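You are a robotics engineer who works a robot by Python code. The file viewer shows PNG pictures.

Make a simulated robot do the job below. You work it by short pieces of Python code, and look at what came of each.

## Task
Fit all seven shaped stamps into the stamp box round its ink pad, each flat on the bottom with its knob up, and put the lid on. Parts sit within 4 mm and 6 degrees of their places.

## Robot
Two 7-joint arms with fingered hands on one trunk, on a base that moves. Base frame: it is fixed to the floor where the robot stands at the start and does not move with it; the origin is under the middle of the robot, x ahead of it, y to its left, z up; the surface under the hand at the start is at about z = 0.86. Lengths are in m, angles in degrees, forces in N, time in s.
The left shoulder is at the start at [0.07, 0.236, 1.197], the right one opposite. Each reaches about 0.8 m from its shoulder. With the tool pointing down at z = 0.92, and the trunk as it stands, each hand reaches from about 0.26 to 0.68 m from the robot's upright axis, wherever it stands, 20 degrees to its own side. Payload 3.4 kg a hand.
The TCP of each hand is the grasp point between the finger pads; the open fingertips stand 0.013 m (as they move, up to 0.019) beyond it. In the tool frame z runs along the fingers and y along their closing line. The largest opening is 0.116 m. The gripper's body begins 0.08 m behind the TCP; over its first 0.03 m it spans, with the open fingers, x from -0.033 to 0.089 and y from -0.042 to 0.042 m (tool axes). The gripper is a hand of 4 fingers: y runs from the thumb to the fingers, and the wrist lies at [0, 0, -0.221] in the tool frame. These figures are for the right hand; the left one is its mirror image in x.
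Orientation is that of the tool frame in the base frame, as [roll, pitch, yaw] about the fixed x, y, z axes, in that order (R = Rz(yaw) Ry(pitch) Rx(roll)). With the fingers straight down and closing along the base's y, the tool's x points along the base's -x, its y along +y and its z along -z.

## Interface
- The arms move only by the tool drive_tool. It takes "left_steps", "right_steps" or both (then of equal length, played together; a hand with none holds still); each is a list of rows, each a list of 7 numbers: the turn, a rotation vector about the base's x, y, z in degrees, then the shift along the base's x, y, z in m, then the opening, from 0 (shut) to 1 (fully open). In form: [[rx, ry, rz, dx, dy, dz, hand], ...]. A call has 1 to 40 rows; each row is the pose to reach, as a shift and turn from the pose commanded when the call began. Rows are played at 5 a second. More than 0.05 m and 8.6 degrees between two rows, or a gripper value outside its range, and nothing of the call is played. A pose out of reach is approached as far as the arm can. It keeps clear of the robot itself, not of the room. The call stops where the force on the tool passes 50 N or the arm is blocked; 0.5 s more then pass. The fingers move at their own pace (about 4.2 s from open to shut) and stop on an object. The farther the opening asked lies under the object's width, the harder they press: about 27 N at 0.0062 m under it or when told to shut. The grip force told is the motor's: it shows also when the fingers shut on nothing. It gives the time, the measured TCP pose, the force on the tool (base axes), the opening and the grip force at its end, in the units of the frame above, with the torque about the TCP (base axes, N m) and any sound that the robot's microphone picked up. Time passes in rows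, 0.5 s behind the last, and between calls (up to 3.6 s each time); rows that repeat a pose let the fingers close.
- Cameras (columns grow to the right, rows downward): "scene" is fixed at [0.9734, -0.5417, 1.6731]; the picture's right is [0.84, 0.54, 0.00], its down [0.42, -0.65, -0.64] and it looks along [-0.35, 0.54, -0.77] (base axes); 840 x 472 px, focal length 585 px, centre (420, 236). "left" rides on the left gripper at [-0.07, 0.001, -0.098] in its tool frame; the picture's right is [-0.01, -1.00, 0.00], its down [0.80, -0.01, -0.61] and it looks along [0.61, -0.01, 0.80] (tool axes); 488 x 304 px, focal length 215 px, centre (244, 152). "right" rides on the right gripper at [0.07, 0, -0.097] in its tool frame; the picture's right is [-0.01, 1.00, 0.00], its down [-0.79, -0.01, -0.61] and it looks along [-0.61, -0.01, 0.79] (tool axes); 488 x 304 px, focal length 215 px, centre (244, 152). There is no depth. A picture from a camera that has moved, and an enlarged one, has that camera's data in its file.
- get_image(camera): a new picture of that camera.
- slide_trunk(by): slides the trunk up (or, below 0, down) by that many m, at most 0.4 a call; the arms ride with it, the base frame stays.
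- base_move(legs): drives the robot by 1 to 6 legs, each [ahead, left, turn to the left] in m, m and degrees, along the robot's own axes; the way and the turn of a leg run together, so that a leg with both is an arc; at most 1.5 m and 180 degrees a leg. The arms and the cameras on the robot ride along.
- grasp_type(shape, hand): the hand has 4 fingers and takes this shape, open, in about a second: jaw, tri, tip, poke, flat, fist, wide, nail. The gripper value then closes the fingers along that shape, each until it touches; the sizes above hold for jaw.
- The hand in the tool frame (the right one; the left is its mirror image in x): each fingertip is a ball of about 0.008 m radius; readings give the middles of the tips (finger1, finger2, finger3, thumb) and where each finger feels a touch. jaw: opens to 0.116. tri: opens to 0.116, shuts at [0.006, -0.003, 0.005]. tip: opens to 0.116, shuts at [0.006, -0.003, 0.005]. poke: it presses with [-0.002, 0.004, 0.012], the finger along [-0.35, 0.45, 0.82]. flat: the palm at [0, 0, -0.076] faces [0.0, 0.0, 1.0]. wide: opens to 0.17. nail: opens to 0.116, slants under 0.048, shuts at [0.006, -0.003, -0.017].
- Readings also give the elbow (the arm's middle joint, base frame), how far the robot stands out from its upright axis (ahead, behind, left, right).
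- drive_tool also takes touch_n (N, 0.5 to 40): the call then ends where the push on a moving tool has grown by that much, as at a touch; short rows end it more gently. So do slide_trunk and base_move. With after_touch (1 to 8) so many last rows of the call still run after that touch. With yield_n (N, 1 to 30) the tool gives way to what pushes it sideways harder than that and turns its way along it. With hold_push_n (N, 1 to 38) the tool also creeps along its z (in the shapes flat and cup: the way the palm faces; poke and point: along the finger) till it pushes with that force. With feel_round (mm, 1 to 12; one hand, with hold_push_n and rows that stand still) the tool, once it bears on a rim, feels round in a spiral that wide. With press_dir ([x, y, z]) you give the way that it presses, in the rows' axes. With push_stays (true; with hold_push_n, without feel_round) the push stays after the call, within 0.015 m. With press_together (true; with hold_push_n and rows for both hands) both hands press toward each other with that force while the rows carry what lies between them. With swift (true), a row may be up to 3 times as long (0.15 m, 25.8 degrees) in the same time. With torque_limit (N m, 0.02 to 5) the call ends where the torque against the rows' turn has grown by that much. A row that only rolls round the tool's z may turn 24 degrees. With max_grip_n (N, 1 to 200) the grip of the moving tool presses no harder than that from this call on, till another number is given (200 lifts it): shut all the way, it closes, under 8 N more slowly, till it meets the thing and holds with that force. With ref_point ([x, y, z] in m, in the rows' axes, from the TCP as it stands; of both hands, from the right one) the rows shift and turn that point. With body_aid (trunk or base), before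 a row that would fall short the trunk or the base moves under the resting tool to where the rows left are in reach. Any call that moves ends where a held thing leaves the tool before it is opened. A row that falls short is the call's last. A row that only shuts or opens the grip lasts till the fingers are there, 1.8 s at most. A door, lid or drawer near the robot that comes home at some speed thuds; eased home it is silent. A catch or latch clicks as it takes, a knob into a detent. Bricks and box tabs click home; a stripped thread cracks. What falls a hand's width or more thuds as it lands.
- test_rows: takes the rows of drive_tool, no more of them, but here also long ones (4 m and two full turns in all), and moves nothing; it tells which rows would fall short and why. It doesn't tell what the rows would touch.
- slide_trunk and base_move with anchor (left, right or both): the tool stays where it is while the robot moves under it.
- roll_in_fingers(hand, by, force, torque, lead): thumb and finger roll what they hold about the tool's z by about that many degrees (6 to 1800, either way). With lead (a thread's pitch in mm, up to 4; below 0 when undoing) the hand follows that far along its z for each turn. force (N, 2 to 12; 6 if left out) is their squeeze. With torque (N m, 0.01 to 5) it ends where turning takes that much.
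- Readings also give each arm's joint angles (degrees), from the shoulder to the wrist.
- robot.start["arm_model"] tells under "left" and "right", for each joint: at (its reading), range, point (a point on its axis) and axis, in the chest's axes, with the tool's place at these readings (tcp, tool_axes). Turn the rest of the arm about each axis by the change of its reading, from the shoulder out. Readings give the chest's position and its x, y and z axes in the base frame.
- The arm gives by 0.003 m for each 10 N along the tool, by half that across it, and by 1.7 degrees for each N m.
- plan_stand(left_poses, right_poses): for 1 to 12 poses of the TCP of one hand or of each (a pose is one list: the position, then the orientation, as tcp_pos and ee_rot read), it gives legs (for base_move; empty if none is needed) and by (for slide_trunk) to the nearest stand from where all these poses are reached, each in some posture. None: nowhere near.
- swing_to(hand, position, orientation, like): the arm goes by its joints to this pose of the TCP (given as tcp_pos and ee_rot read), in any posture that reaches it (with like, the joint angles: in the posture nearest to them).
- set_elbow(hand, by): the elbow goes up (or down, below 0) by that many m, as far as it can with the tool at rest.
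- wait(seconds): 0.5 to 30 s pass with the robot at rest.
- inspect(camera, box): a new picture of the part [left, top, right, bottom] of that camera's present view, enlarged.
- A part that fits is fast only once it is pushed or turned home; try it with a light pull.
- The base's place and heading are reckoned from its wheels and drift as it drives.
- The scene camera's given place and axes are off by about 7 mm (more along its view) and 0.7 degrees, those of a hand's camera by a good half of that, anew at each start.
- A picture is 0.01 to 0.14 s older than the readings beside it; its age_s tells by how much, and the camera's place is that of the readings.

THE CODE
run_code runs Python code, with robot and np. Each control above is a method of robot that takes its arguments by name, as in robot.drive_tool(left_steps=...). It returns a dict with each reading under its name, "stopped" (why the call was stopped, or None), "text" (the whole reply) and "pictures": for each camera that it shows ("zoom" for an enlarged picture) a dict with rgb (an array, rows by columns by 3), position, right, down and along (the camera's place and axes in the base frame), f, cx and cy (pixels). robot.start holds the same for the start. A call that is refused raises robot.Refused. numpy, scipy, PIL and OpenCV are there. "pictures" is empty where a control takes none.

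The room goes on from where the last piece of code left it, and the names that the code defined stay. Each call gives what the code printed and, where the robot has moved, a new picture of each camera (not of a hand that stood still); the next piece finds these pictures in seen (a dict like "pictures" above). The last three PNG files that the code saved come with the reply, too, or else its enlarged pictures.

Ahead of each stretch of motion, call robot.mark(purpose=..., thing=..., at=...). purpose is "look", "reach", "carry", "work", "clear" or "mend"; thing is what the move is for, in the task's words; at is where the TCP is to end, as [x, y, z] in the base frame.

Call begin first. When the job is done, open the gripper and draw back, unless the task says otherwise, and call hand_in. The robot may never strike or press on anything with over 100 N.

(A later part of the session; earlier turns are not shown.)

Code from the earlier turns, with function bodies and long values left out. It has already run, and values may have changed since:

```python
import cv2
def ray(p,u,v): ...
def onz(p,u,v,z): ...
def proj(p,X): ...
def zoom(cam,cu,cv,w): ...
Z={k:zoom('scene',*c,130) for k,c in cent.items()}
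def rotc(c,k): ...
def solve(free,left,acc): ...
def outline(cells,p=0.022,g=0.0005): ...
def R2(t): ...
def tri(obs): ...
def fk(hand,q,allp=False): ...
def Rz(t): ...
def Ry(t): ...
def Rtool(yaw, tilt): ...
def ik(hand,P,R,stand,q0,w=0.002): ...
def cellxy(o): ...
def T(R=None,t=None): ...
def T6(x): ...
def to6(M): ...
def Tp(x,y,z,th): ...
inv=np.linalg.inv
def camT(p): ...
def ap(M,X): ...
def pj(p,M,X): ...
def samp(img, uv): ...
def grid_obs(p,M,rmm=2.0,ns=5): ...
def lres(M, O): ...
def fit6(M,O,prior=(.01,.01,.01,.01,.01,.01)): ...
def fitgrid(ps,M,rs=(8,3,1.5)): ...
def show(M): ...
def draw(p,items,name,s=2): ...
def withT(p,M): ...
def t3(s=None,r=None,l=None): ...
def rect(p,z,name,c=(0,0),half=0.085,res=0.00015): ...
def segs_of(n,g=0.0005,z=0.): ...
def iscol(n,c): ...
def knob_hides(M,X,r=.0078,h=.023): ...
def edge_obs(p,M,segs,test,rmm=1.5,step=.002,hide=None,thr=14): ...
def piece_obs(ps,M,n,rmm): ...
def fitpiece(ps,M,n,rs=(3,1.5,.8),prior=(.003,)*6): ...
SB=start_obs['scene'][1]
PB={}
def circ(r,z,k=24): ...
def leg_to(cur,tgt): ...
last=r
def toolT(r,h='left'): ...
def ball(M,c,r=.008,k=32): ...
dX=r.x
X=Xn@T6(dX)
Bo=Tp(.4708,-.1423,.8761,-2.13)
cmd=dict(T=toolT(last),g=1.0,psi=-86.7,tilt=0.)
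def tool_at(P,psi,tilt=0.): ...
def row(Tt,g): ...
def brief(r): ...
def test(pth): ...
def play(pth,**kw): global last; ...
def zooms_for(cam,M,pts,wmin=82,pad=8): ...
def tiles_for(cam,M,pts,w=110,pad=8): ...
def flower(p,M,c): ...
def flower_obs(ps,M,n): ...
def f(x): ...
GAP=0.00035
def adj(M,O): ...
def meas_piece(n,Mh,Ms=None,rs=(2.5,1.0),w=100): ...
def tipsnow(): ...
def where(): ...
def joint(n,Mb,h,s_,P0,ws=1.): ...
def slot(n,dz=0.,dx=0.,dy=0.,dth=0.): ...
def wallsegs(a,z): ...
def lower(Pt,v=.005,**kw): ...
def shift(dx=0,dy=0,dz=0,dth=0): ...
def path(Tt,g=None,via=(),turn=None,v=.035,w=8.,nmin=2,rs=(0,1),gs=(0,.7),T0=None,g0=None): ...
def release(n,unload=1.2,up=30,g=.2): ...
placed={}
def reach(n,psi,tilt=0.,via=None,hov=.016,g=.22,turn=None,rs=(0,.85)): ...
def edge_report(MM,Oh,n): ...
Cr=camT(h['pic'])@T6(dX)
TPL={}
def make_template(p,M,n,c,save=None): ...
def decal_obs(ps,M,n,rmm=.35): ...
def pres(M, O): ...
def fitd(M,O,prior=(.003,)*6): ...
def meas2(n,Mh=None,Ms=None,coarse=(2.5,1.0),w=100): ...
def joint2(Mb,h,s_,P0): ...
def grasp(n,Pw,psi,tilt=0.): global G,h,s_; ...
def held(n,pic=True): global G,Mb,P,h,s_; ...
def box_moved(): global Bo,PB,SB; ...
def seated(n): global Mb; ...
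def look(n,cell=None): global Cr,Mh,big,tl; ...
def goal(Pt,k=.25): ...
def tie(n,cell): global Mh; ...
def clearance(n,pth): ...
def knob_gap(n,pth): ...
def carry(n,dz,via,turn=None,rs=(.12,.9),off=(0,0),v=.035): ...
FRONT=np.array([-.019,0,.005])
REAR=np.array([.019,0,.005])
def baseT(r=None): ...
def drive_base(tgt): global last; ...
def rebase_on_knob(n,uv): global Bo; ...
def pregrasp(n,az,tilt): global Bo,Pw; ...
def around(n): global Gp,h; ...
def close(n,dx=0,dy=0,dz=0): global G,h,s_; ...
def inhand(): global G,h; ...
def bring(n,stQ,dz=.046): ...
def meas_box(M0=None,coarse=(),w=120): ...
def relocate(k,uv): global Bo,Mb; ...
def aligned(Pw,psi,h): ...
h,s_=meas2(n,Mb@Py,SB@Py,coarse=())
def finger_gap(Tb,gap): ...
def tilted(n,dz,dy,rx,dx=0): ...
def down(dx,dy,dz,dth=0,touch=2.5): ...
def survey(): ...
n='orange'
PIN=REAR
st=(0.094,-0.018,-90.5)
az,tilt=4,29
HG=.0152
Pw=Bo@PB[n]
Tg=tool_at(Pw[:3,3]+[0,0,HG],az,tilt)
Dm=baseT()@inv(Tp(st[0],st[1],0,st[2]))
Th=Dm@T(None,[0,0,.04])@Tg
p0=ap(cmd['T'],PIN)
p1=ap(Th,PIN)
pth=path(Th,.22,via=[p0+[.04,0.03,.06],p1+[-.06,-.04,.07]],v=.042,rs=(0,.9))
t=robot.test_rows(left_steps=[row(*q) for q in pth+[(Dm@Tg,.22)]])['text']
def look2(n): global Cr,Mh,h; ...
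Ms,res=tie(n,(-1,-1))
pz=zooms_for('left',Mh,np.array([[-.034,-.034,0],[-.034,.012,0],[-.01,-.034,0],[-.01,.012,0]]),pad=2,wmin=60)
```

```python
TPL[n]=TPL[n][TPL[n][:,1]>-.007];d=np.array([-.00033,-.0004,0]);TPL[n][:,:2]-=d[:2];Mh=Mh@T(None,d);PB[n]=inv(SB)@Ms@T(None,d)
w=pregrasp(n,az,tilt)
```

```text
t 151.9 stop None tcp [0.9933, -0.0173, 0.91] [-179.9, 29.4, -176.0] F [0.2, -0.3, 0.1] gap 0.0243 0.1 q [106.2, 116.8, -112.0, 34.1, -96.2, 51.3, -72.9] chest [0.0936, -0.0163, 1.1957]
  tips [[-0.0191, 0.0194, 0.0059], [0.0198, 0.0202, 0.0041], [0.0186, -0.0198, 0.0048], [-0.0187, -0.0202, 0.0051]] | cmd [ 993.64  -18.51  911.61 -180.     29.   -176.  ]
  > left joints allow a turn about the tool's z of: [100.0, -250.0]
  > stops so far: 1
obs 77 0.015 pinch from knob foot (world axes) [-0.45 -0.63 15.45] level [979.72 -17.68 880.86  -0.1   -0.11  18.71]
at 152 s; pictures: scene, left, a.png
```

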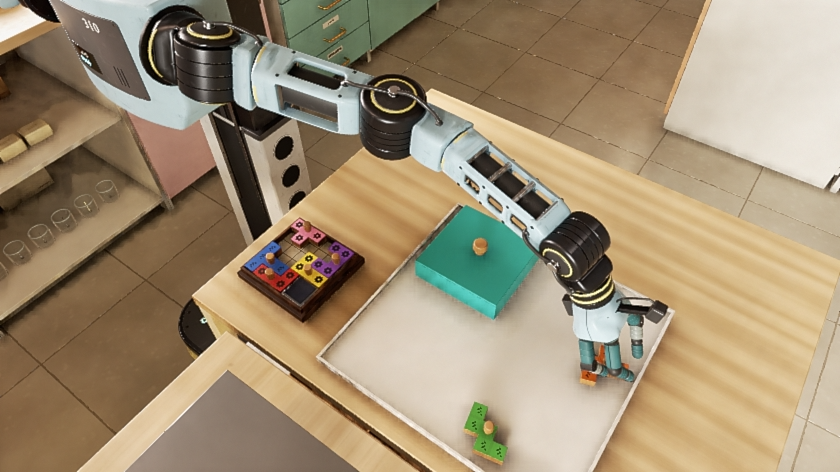

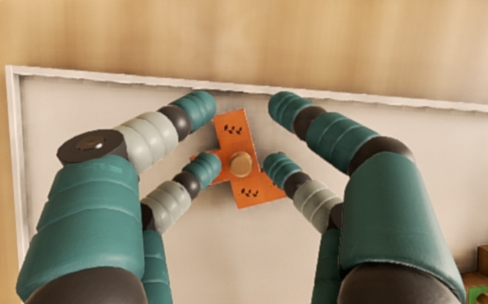

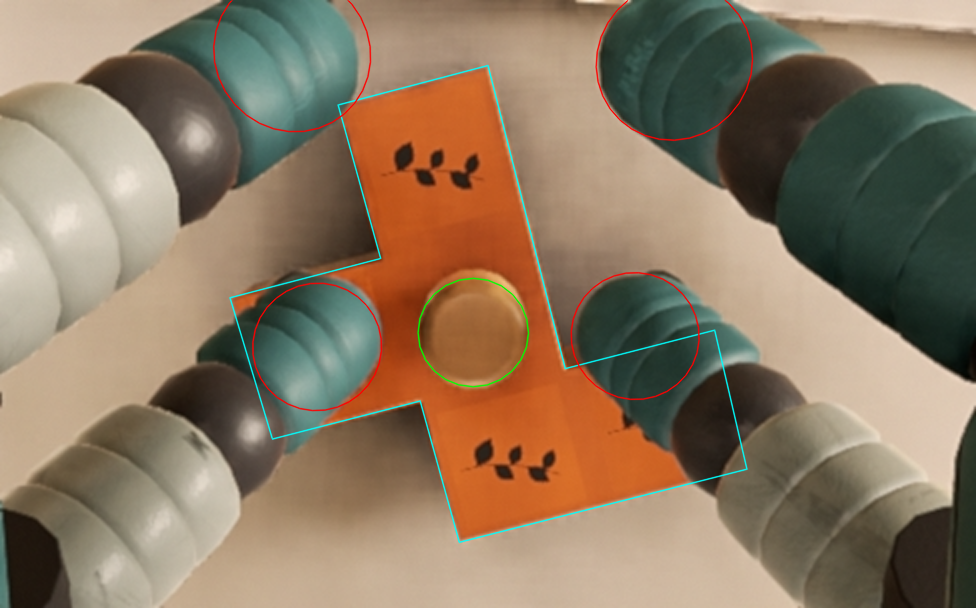

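```python
Tc=T(None,np.array([.6,.4,-.5])/1000)@cmd['T']
r=play([(Tc,.18),(Tc,0.)],max_grip_n=15);tp=tipsnow()
if r.get('left_touch') is not None and .021<tp[1,1]-tp[2,1]<.030:
    mv=Bo[:3,:3]@(np.array([.310,.022,.0059])-PB[n][:3,3]);mv[2]=.0012
    Tt=T(None,mv)@Tc;p0=ap(Tc,PIN);p1=ap(Tt,PIN)
    up=[(T(None,[0,0,z])@Tc,0.) for z in (.002,.005)]
    pth=up+path(Tt,0,via=[p0+[-.01,-.01,.009],(p0+p1)/2+[0,-.025,.008],p1+[0,0,.008],p1+[0,0,.007]],v=.028,T0=up[-1][0],g0=0)
    robot.mark(purpose='carry',thing='orange stamp',at=Tt[:3,3].tolist())
    r=play(pth)
    if not r['stopped']:
        r=release('orange stamp',unload=.3,up=32,g=.22)
        PB[n]=T(None,np.array([.310,.022,.0059])-PB[n][:3,3])@PB[n];look2(n)
```

```text
t 153.6 stop None tcp [0.9937, -0.0163, 0.9116] [-179.9, 29.4, -176.0] F [1.0, 0.4, 0.6] gap 0.0038 2.6 q [106.9, 116.3, -112.3, 32.8, -95.9, 51.3, -73.8] chest [0.0936, -0.0162, 1.1957]
  tips [[-0.0189, 0.0062, 0.0038], [0.0187, 0.0121, 0.0036], [0.0188, -0.0118, 0.0051], [-0.0188, -0.0065, 0.0027]] | cmd [ 994.24  -18.11  911.11 -180.     29.   -176.  ]
  > left_touch: [-, [0.0191, 0.0066, 0.0039], [0.0197, -0.0064, 0.0039], -]
  > left joints allow a turn about the tool's z of: [90.0, -250.0]
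  > stops so far: 1
t 157.2 stop None tcp [0.7982, -0.1247, 0.9124] [-179.8, 28.9, -175.9] F [-0.9, 0.1, -0.5] gap 0.0028 3.3 q [86.3, 141.9, -105.8, 110.6, -123.3, 61.6, -14.1] chest [0.0926, -0.0177, 1.1961]
  tips [[-0.0187, 0.0071, 0.0036], [0.0193, 0.0136, 0.0052], [0.0188, -0.0137, 0.0047], [-0.019, -0.0056, 0.0039]] | cmd [ 797.24 -125.62  912.31 -180.     29.   -176.  ]
  > left_touch: [-, [0.0193, 0.0068, 0.004], [0.0179, -0.0069, 0.0047], -]
  > left joints allow a turn about the tool's z of: [260.0, -190.0]
  > stops so far: 1
t 159.6 stop None tcp [0.7991, -0.1237, 0.945] [-179.8, 28.9, -175.9] F [-1.0, 0.3, -1.0] gap 0.0248 0.1 q [83.8, 143.8, -98.5, 112.3, -118.2, 65.5, -17.4] chest [0.0932, -0.016, 1.1912]
  tips [[-0.019, 0.0197, 0.0053], [0.0189, 0.0214, 0.0052], [0.0186, -0.0206, 0.0048], [-0.0191, -0.0207, 0.0056]] | cmd [ 797.24 -125.62  944.31 -180.     29.   -176.  ]
  > left joints allow a turn about the tool's z of: [170.0, -200.0]
  > stops so far: 1
77 0.012 expected [ 782.46 -126.71  882.33    0.      0.     18.68] by cmd [ 782.48 -127.36  881.07   -0.1    -0.19   19.44] cam reading [ 783.6  -125.17  882.63   -0.18   -0.12   19.35] reading [ 784.25 -125.65  881.79]
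at 160 s; pictures: scene, left, a.png
```

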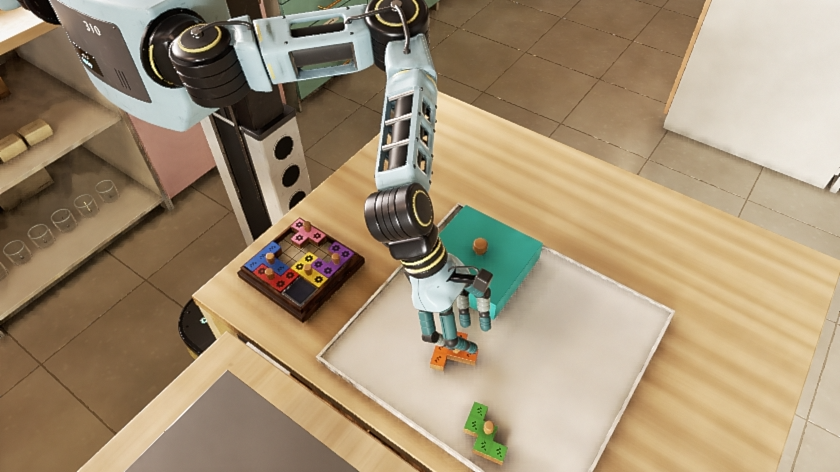

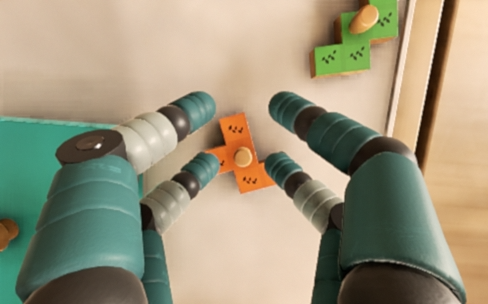

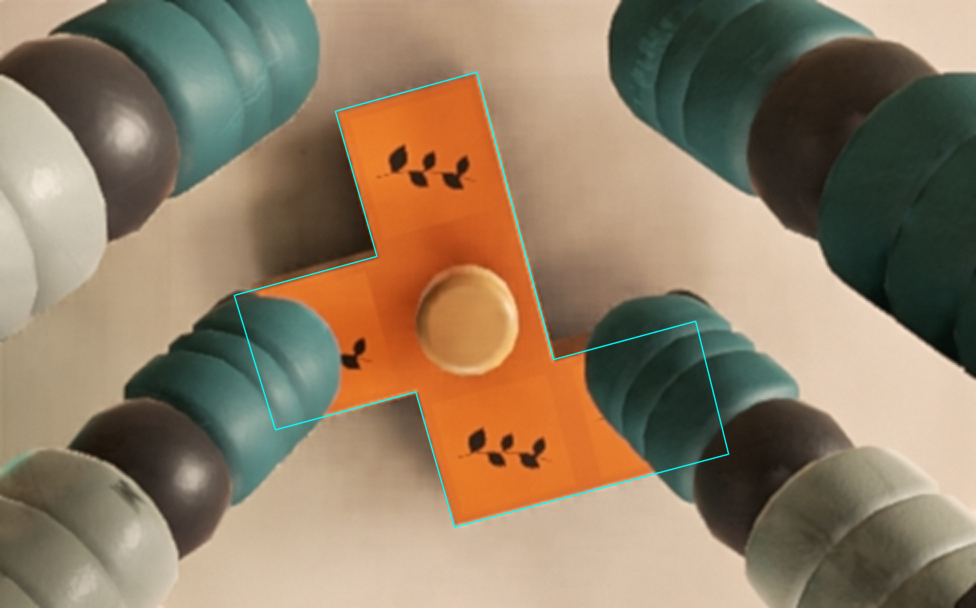

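```python
PB['orange']=Tp(*(inv(Bo)@Cr@Mh)[:2,3],.0059,show(inv(Bo)@Cr@Mh)[5])
PIN=FRONT;HG=.0143;n='green'
for psi in (-20,-10,0,10):
    Gt=inv(tool_at((Bo@PB[n])[:3,3]+[0,0,HG],psi))@Bo@PB[n];Tb=slot(n,.001)@inv(Gt);print(psi,np.array([finger_gap(Tb,g) for g in (-.004,.008,.024)]).min(0))
r=reach(n,-5,via=([.02,-.02,.005],[-.01,.01,.045]),hov=.018,rs=(0,.75))
if r: look(n,(1,-1))
```

```text
-20 [11.2 10.1  3.7 30.8]
-10 [ 7.1  6.1 10.6 36.6]
0 [ 4.   3.3 17.6 33.4]
10 [ 2.7  2.2 24.8 26.5]
[[0.821, -0.129, 0.95], [0.844, -0.155, 0.952], [0.874, -0.191, 0.941], [0.886, -0.204, 0.92], [0.887, -0.206, 0.915]]
every row is in reach
t 161.7 stop None tcp [0.8692, -0.2033, 0.9215] [-179.7, -0.1, 175.1] F [0.4, -0.5, 0.0] gap 0.0248 0.0 q [86.5, 102.9, -100.5, 45.4, -79.2, 80.5, -62.3] chest [0.0933, -0.0177, 1.1913]
  tips [[-0.019, 0.0197, 0.0053], [0.0189, 0.0214, 0.0052], [0.0186, -0.0206, 0.0048], [-0.0191, -0.0207, 0.0056]] | cmd [ 868.18 -204.25  919.63  180.      0.    175.  ]
  > left joints allow a turn about the tool's z of: [110.0, -230.0]
  > stops so far: 1
flowers 0 tpl 43 obs 169 0.025 free [ 888.08 -203.71  880.81    0.12   -0.07   11.23] 
expected [ 887.11 -205.91  882.33    0.      0.     11.15] by cmd [ 887.59 -205.44  880.54    0.05   -0.14   11.34] cam reading [ 888.08 -203.7   880.82] reading [ 888.53 -204.65  882.38]
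at 162 s; pictures: scene, left, b.png, a.png
```

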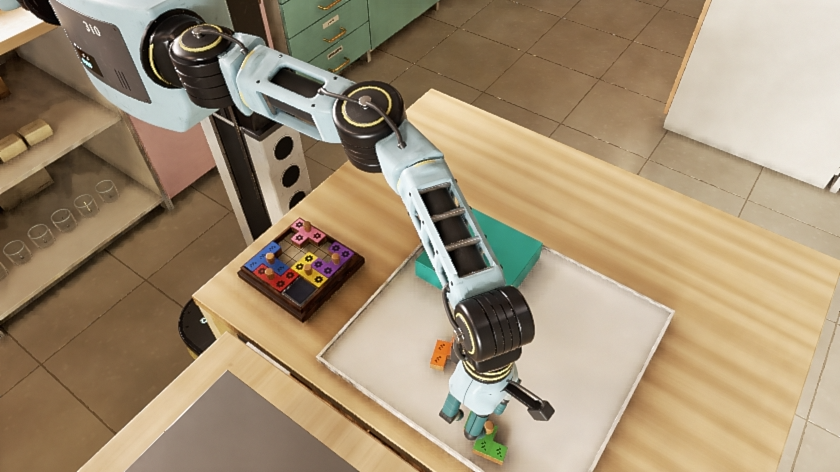

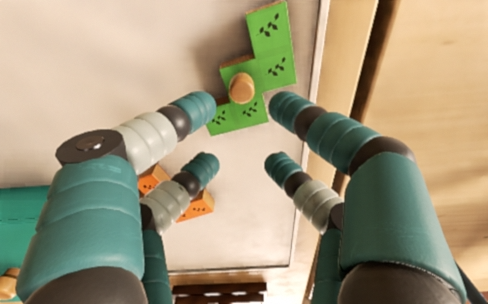

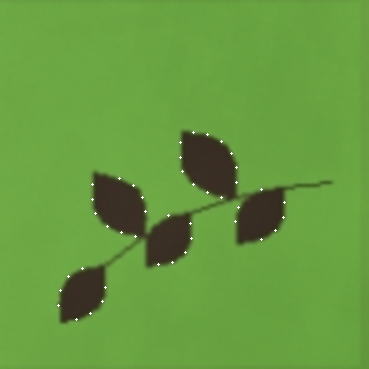

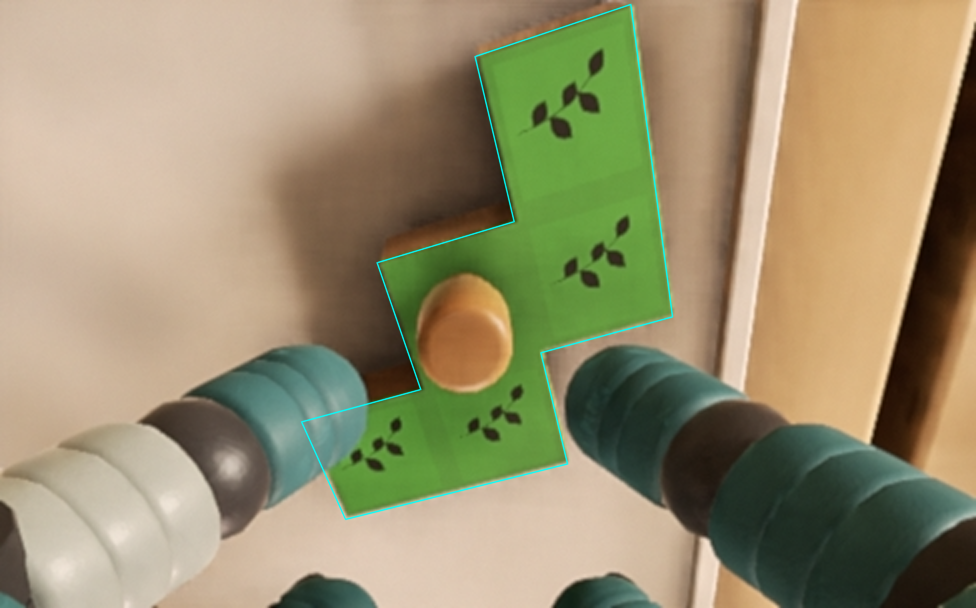

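```python
Ms,res=tie(n,(1,-1))
pz=zooms_for('left',Mh,np.array([[.034,-.034,0],[.034,-.01,0],[.006,-.034,0],[.006,-.01,0]]),pad=2,wmin=60);draw(pz,[(Mh,segs_of(n,.00045),(0,255,255))],'c.png',3)
```

```text
hand 145 0.018 [ 888.1  -203.68  880.84    0.     -0.     11.24] [ 888.11 -203.67  880.95    0.09   -0.28   11.26]
scene 148 0.026 [417.31 -53.96   5.9    0.     0.    13.05] [417.35 -54.05   6.16   0.1    0.04  13.08]
[1. 0.] 24 slope 0.01 out 0.18 0.01
[ 0. -1.] 29 slope -0.42 out -0.24 0.02
[1. 0.] 24 slope -0.16 out 0.15 0.05
[0. 1.] 14 slope 0.08 out -0.08 0.01
[-1.  0.] 28 slope -0.01 out -0.29 0.02
[0. 1.] 20 slope 0.25 out -0.08 0.02
[-1.  0.] 18 slope -0.18 out -0.34 0.03
[0. 1.] 8 slope 0.42 out -0.07 0.02
[-1.  0.] 4 slope -0.35 out -0.52 0.01
[ 0. -1.] 40 slope -0.58 out -0.28 0.01
 shift [ 0.1035 -0.2456]
[1. 0.] 10 slope 0.39 out -0.12 0.17
[ 0. -1.] 10 slope -0.08 out -0.26 0.17
[1. 0.] 20 slope 0.36 out 0.39 0.28
[0. 1.] 9 slope 0.02 out -0.1 0.03
[-1.  0.] 10 slope -0.39 out -0.31 0.05
[0. 1.] 10 slope 0.05 out -0.12 0.04
[-1.  0.] 2 slope -0.42 out -0.43 0.0
[0. 1.] 10 slope 0.08 out -0.06 0.05
[-1.  0.] 9 slope -0.45 out -0.5 0.02
[ 0. -1.] 20 slope -0.1 out -0.28 0.02
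 shift [ 0.0833 -0.2002]
at 162 s; pictures: b.png, c.png
```

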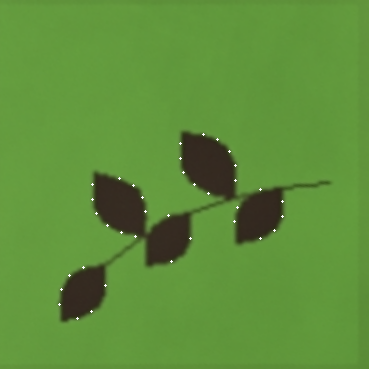

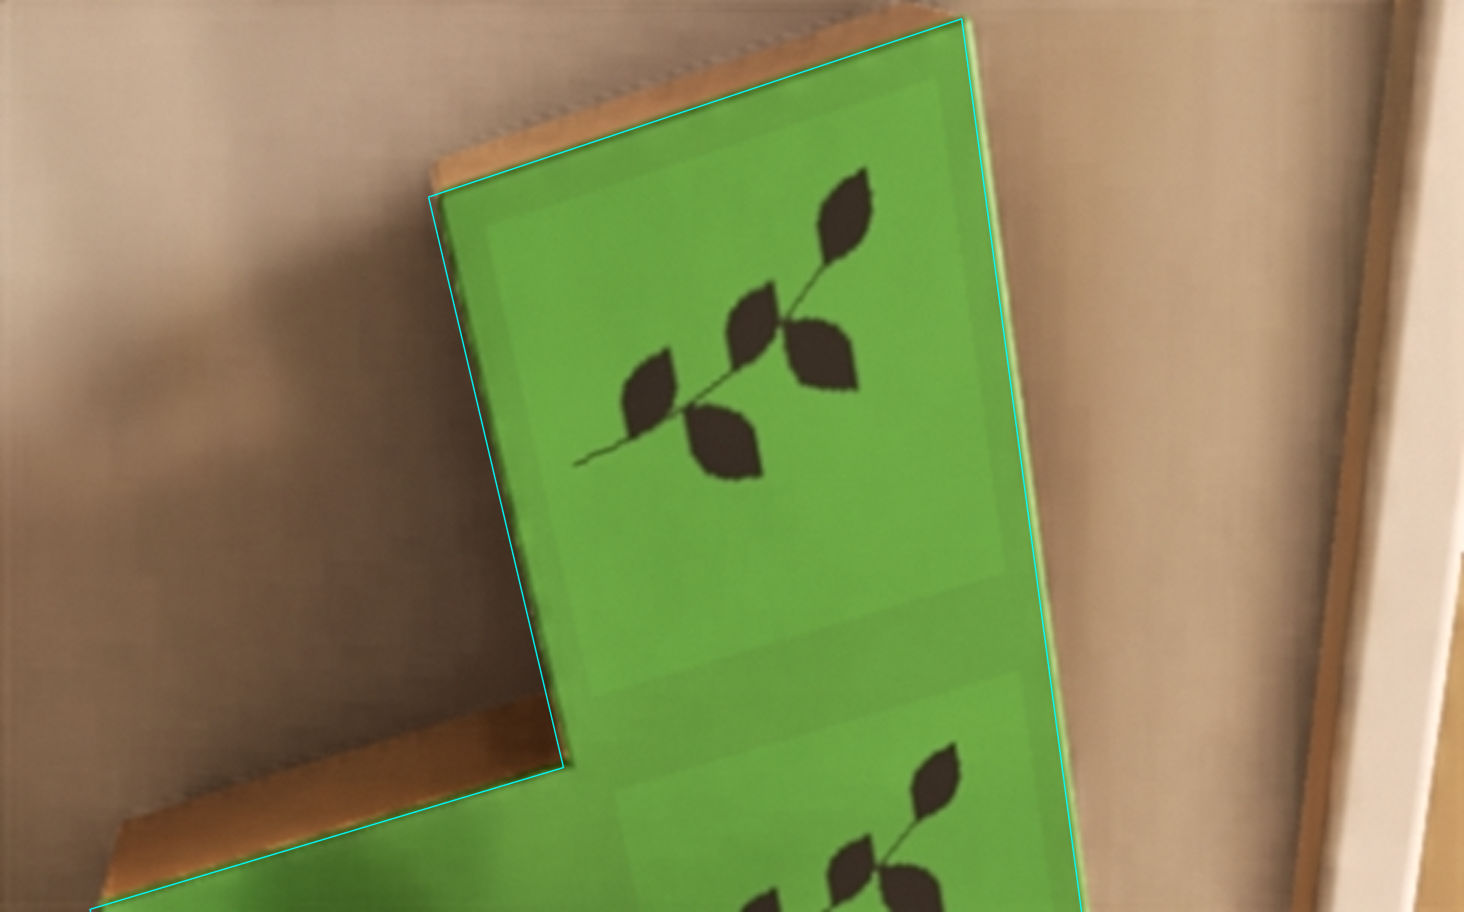

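```python
d=np.array([.00005,-.00027,0]);TPL[n][:,:2]-=d[:2];Mh=Mh@T(None,d);PB[n]=inv(SB)@Ms@T(None,d)
w=pregrasp(n,-9,0);print('knob in tool',ap(Gp,[0,0,HG])*1000)
```

```text
t 163.0 stop None tcp [0.8705, -0.2013, 0.9005] [-179.9, -0.3, 171.1] F [0.4, 0.0, 0.5] gap 0.0248 0.1 q [86.3, 101.0, -106.4, 43.0, -74.3, 77.0, -67.8] chest [0.0933, -0.0177, 1.1913]
  tips [[-0.019, 0.0197, 0.0053], [0.0189, 0.0214, 0.0052], [0.0186, -0.0206, 0.0048], [-0.0191, -0.0207, 0.0056]] | cmd [ 868.9  -203.    900.36  180.      0.    171.  ]
  > left joints allow a turn about the tool's z of: [100.0, -240.0]
  > stops so far: 1
obs 136 0.017 pinch from knob foot (world axes) [ 0.87  0.04 14.11] level [ 888.38 -204.28  881.29    0.03   -0.04   11.4 ]
knob in tool [-18.1408  -0.1755   4.8105]
at 163 s; pictures: scene, left, a.png
```

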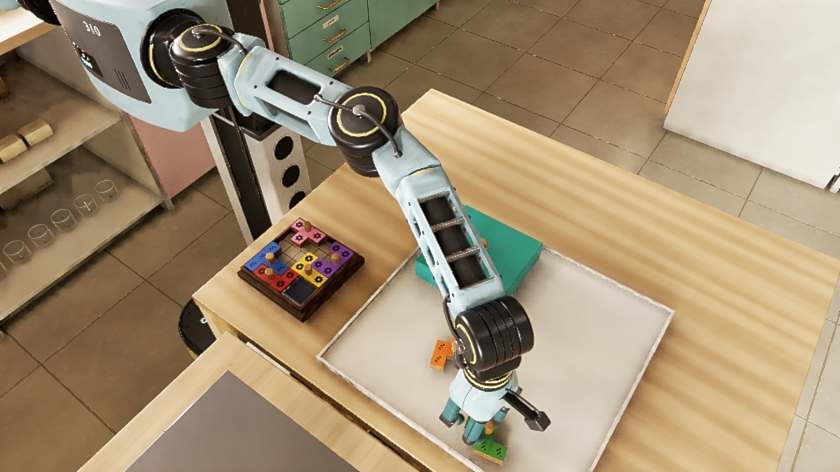

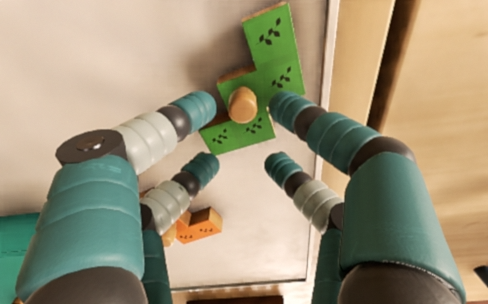

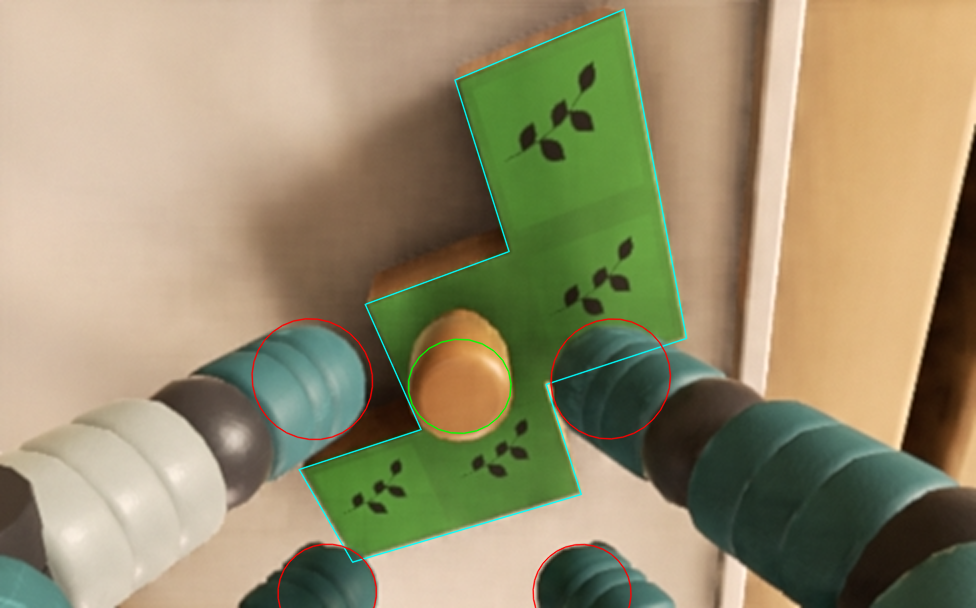

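```python
r=play([(cmd['T'],0.)],max_grip_n=15)
h,_=meas2(n,inv(X)@Gp);G=X@h['M'];print(show(G),ap(inv(G),PIN)*1000)
if r['left_finger_force']>11:
    r=bring(n,(0.096,0.24,-90.5),dz=.044)
```

```text
t 164.5 stop None tcp [0.8691, -0.2018, 0.8998] [-179.9, -0.3, 171.1] F [-0.2, -0.3, 0.4] gap 0.0067 14.9 q [86.2, 101.2, -106.4, 43.1, -74.3, 76.9, -67.8] chest [0.0933, -0.0177, 1.1913]
  tips [[-0.019, 0.0136, 0.0039], [0.019, 0.0057, 0.0043], [0.0188, -0.0039, 0.0034], [-0.0186, -0.0106, 0.003]] | cmd [ 868.9  -203.    900.36  180.      0.    171.  ]
  > left_mean force: [-0.16, -0.33, 0.19]
  > left_touch: [[-0.0173, 0.0075, 0.0039], -, -, [-0.0184, -0.0048, 0.0038]]
  > left joints allow a turn about the tool's z of: [100.0, -240.0]
  > stops so far: 1
[-18.11   1.27  17.71 178.92   0.8  158.71] [ 0.5424 -1.7437 12.6746]
[[0.886, -0.206, 0.906], [0.853, -0.218, 0.94], [0.786, -0.244, 0.952], [0.717, -0.271, 0.955], [0.649, -0.298, 0.955], [0.581, -0.325, 0.954], [0.513, -0.354, 0.952], [0.455, -0.379, 0.949], [0.435, -0.389, 0.947]]
t 168.5 stop None tcp [0.4161, -0.382, 0.9529] [179.5, -1.0, 156.3] F [0.4, 0.2, 0.6] gap 0.0062 15.3 q [82.4, 87.6, -85.8, 127.9, -91.4, 87.6, 17.8] chest [0.0913, -0.0175, 1.1928]
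  tips [[-0.019, 0.0136, 0.0039], [0.019, 0.0057, 0.0043], [0.0188, -0.0039, 0.0034], [-0.0187, -0.0103, 0.0036]] | cmd [ 416.04 -382.56  952.71  179.28   -1.14  156.42]
  > left_touch: [[-0.0186, 0.008, 0.0032], -, -, [-0.0175, -0.0047, 0.004]]
  > left joints allow a turn about the tool's z of: [190.0, -150.0]
  > stops so far: 1
t 174.8 stop stopped in leg 1: the robot was blocked (the scanner: something stands in the base's way); the commanded pose is now the measured one tcp [0.424, -0.1591, 0.9528] [179.5, -1.0, 156.8] F [0.7, -0.1, 0.5] gap 0.0079 15.1 q [82.4, 87.5, -85.8, 127.8, -91.3, 87.6, 17.7] chest [0.0987, 0.2012, 1.1916]
  tips [[-0.019, 0.0136, 0.0039], [0.0199, 0.0062, 0.0025], [0.0192, -0.0037, 0.0019], [-0.0195, -0.0112, 0.0033]] | cmd [ 424.09 -159.04  952.29  179.42   -0.98  156.74]
  > left_touch: [[-0.0173, 0.0084, 0.004], -, -, [-0.018, -0.0062, 0.0032]]
  > stops so far: 2
  > stopped in leg 1: the robot was blocked (the scanner: something stands in the base's way); the commanded pose is now the measured one
[0.0969, 0.205, -90.5]
change in hand [-1.5  -0.14  0.85] pinch in piece [ 0.82 -1.68 12.83] world [ 440.83 -164.56  934.66    1.09   -0.7    -2.81] 126 0.021
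at 175 s; pictures: scene, right, left, a.png
```

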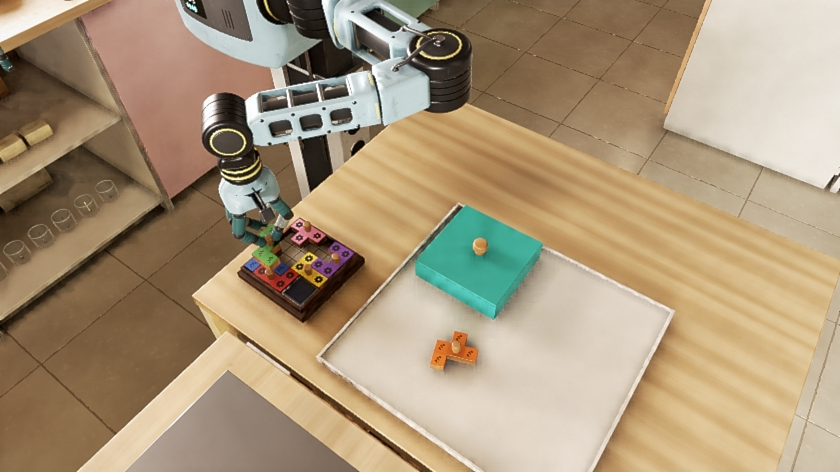

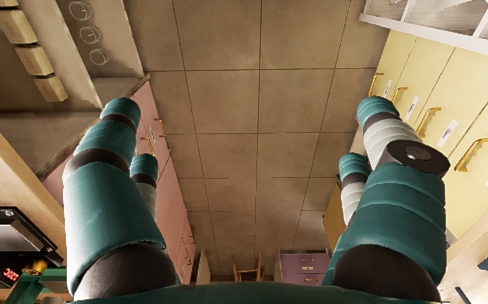

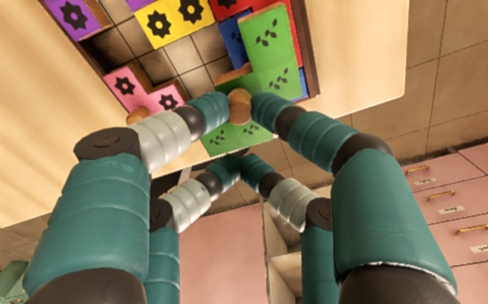

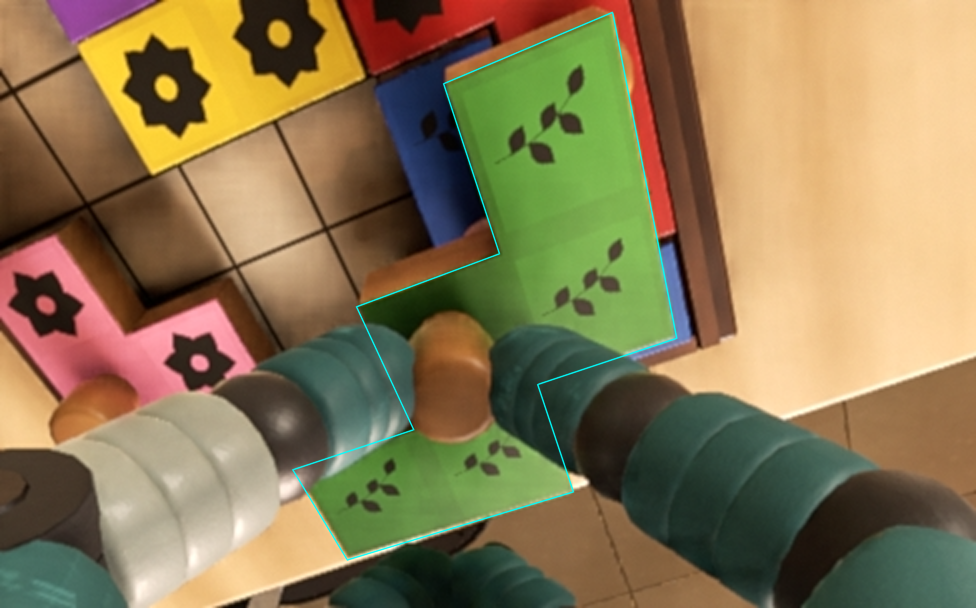

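```python
p=robot.get_image(camera='left')['pictures']['left'];q=withT(p,camT(p)@T6(dX));kk=onz(q,160,23,Bo[2,3]+.016)
d=kk[:2]-ap(Bo@placed['yellow'],[-.022,.022,0])[:2];print('drift',d*1000);Bo=T(None,[*d,0])@Bo
survey()
Mb,Ob,e,C=meas_box(coarse=(4,));B=cmd['T']@X@Mb;print(len(Ob),e,show(B),show(C@Mb),show(Bo));Bo=Tp(*B[:3,3],show(B)[5])
held(n)
def freedom(n,g=.00045,wall=.0664):
    def polys(k,Pk): return ap(Pk,segs_of(k,g)[:,0])[:,:2]*1000
    def dense(O): return np.vstack([np.linspace(a,b,24) for a,b in zip(O,np.roll(O,-1,0))])
    others=[polys(k,Pk).astype(np.float32) for k,Pk in placed.items() if k!=n]
    def gap(dx,dy,th):
        Q=dense(polys(n,slot(n,0,dx/1000,dy/1000,th)))
        return min(wall*1000-abs(Q).max(),min(-cv2.pointPolygonTest(O,(float(a),float(b)),True) for O in others for a,b in Q))
    xs=np.arange(-1,1.01,.25);print('      ',xs)
    for dy in np.arange(1.25,-1.01,-.25): print(f'{dy:5.2f}',np.array([gap(dx,dy,0) for dx in xs]).round(2))
freedom(n)
```

```text
drift [ 2.5534 -1.9232]
box shift in scene view [-0.    0.01  0.    0.    0.   -0.  ] 29
pink 183 0.026 off slot [-0.55  0.63] -0.02 free z,tilt [15.94 -0.    0.03]
red 181 0.015 off slot [ 0.62 -0.98] -0.02 free z,tilt [15.87 -0.01 -0.02]
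purple 246 0.019 off slot [ 0.78 -0.13] -0.08 free z,tilt [16.   -0.01  0.  ]
blue 100 0.034 off slot [-0.31  0.08] -0.55 free z,tilt [16.08 -0.04  0.05]
yellow 177 0.015 off slot [ 0.93 -0.68] -0.22 free z,tilt [16.23  0.03 -0.01]
381 0.022319698909074093 [ 473.87 -140.31  876.23   -0.08   -0.06   -1.7 ] [ 474.05 -140.21  875.78   -0.01   -0.11   -1.76] [ 474.64 -140.94  874.66   -0.     -0.     -1.71]
grid 403 0.022 tool: vision [ 424.16 -159.15  952.3   179.36   -1.07  156.74] cam reading [ 424.18 -158.99  951.78  179.33   -0.96  156.68] reading [ 424.  -159.1  952.8  179.5   -1.   156.8] cmd [ 424.09 -159.04  952.29  179.42   -0.98  156.74]
obs 121 95 0.024 hand only [-32.14 -25.23  57.94   1.21  -0.68  -1.16] 
in tool [ -17.96    1.46   17.78 -179.84    1.39  159.57] in box [-32.13 -25.24  57.98   1.14  -0.61  -1.16] 
off slot (box axes) mm [  0.87 -36.24  41.98] deg [ 1.13 -0.62 -1.15] by cmd [  0.82 -36.16  41.99]
       [-1.   -0.75 -0.5  -0.25  0.    0.25  0.5   0.75  1.  ]
 1.25 [-0.15  0.1   0.28  0.28  0.28  0.09 -0.16 -0.41 -0.66]
 1.00 [-0.15  0.1   0.35  0.53  0.34  0.09 -0.16 -0.41 -0.66]
 0.75 [-0.15  0.1   0.35  0.59  0.34  0.09 -0.16 -0.41 -0.66]
 0.50 [-0.15  0.1   0.35  0.59  0.34  0.09 -0.16 -0.41 -0.66]
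 0.25 [-0.15  0.1   0.35  0.59  0.34  0.09 -0.16 -0.41 -0.66]
 0.00 [-0.15  0.1   0.35  0.52  0.34  0.09 -0.16 -0.41 -0.66]
-0.25 [-0.15  0.1   0.27  0.27  0.26  0.09 -0.16 -0.41 -0.66]
-0.50 [-0.15  0.01  0.02  0.02  0.01  0.01 -0.16 -0.41 -0.66]
-0.75 [-0.23 -0.23 -0.23 -0.23 -0.23 -0.24 -0.23 -0.41 -0.66]
-1.00 [-0.48 -0.48 -0.47 -0.48 -0.48 -0.48 -0.48 -0.48 -0.66]
at 175 s; pictures: a.png, b.png
```

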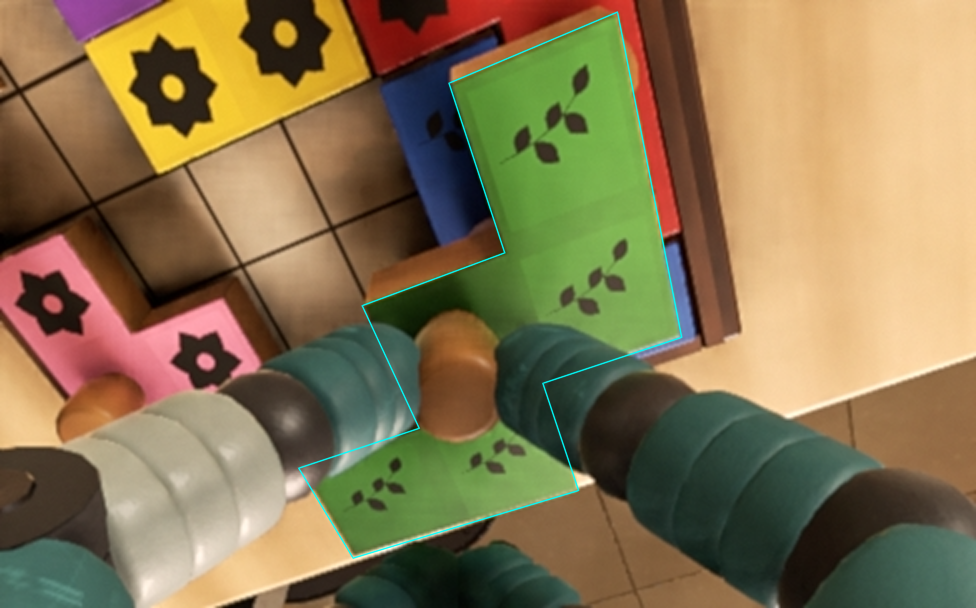

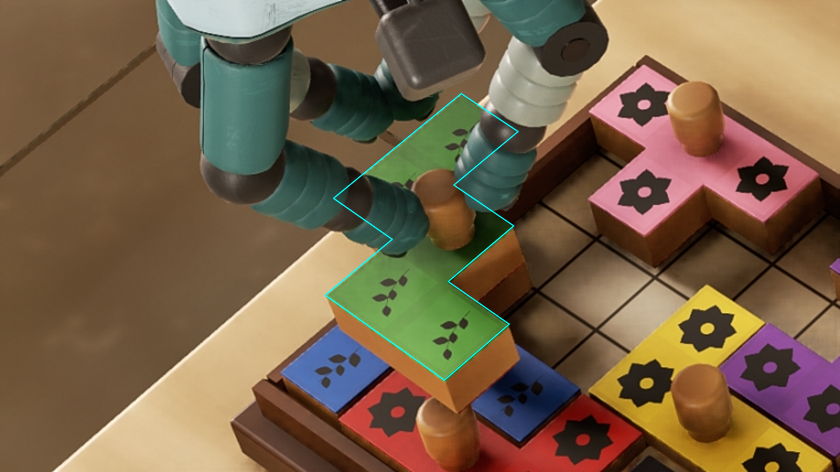

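```python
Tt=goal(slot(n,.0165,-.00035,.00045),k=0);p0=ap(cmd['T'],PIN);p1=ap(Tt,PIN);c=np.r_[p1[:2],p0[2]]
pth=path(Tt,None,via=[c,c,c],v=.012,rs=(0,.5));print(knob_gap(n,pth),finger_gap(slot(n,.001)@inv(G),.02));test(pth)
robot.mark(purpose='carry',thing='green stamp',at=(Bo@slot(n)@inv(G))[:3,3].tolist())
if knob_gap(n,pth)>2.5: r=play(pth);held(n)
```

```text
3.0330114082364017 [np.float64(8.5), np.float64(4.6), np.float64(10.8), np.float64(38.1)]
every row is in reach
left fingertips at the last pose, as now bent (base frame): [[0.447, -0.118, 0.922], [0.41, -0.11, 0.925], [0.406, -0.119, 0.925], [0.438, -0.14, 0.922]]
t 177.1 stop None tcp [0.4254, -0.1233, 0.9266] [-179.2, -1.3, 157.9] F [-0.7, -0.4, -0.7] gap 0.0064 14.9 q [78.2, 95.1, -88.1, 135.5, -95.4, 81.2, 19.4] chest [0.0987, 0.2014, 1.1916]
  tips [[-0.019, 0.0136, 0.0039], [0.0184, 0.0061, 0.0024], [0.0194, -0.004, 0.0035], [-0.0195, -0.0112, 0.0033]] | cmd [ 424.12 -122.42  926.9  -179.33   -1.2   157.86]
  > left_touch: [[-0.0185, 0.0078, 0.0038], -, -, [-0.0181, -0.0064, 0.0049]]
  > left joints allow a turn about the tool's z of: [190.0, -150.0]
  > stops so far: 2
grid 326 0.025 tool: vision [ 424.12 -122.69  927.1  -179.38   -1.31  157.88] cam reading [ 425.19 -122.9   926.61 -179.4    -1.29  157.66] reading [ 425.4 -123.3  926.6 -179.2   -1.3  157.9] cmd [ 424.12 -122.42  926.9  -179.33   -1.2   157.86]
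obs 125 98 0.024 hand only [-33.37  11.27  32.63   0.28  -0.05  -0.04] 
in tool [ -17.97    1.53   17.71 -179.66    1.54  159.6 ] in box [-33.33  11.27  32.74   0.21  -0.1   -0.01] 
off slot (box axes) mm [-0.33  0.27 16.74] deg [ 0.21 -0.1  -0.01] by cmd [-0.32  0.51 16.57]
at 177 s; pictures: scene, left, a.png, b.png
```

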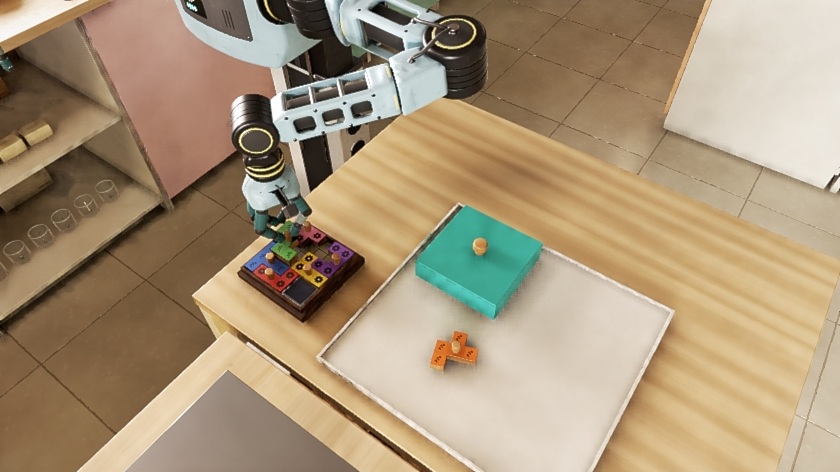

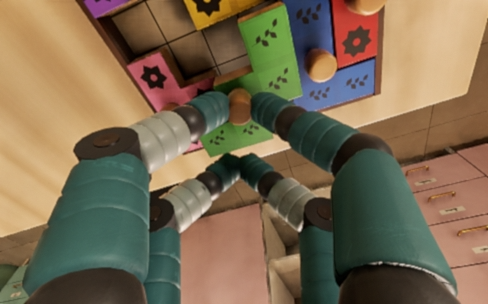

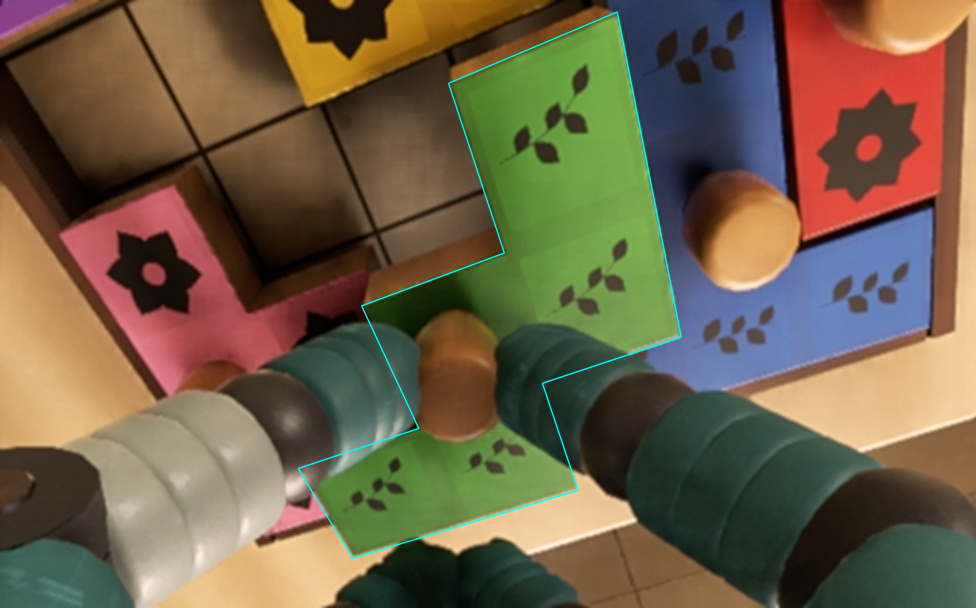

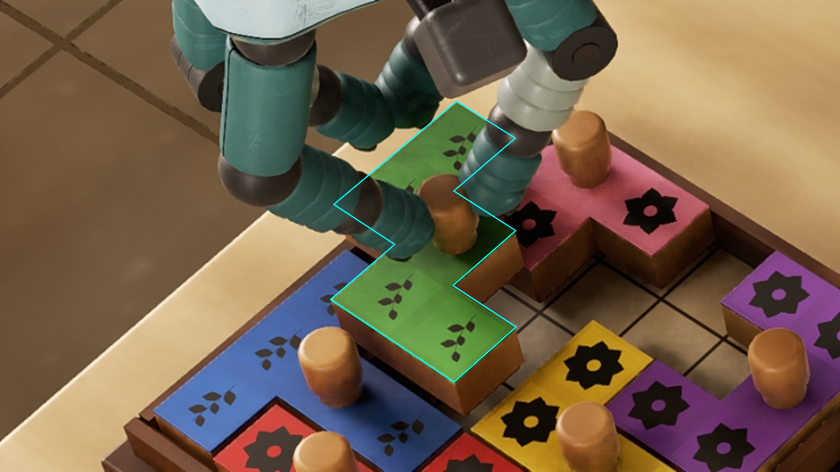

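```python
r=down(0,0,-15.1);held(n)
```

```text
t 179.2 stop None tcp [0.4259, -0.1217, 0.9108] [-179.2, -1.3, 157.9] F [-0.6, -0.5, 0.8] gap 0.0064 15.4 q [76.3, 94.7, -89.6, 135.0, -97.7, 78.7, 19.5] chest [0.0988, 0.2015, 1.1916]
  tips [[-0.019, 0.0136, 0.0039], [0.0184, 0.0061, 0.0024], [0.0194, -0.004, 0.0035], [-0.0195, -0.0112, 0.0033]] | cmd [ 424.12 -122.42  911.8  -179.33   -1.2   157.86]
  > left_touch: [[-0.0184, 0.0084, 0.0038], -, -, [-0.0176, -0.0061, 0.0041]]
  > left joints allow a turn about the tool's z of: [190.0, -150.0]
  > stops so far: 2
grid 307 0.026 tool: vision [ 424.75 -122.08  911.46 -179.37   -1.29  157.88] cam reading [ 425.38 -123.26  911.65 -179.41   -1.32  157.82] reading [ 425.9 -121.7  910.8 -179.2   -1.3  157.9] cmd [ 424.12 -122.42  911.8  -179.33   -1.2   157.86]
obs 123 98 0.022 hand only [-32.76  11.89  16.98   0.36  -0.07  -0.07] 
in tool [ -17.93    1.53   17.86 -179.51    1.42  159.66] in box [-32.76  11.89  16.96   0.34   0.01  -0.07] 
off slot (box axes) mm [0.24 0.89 0.96] deg [ 0.34  0.01 -0.07] by cmd [-0.36  0.52  1.33]
at 179 s; pictures: scene, left, a.png, b.png
```

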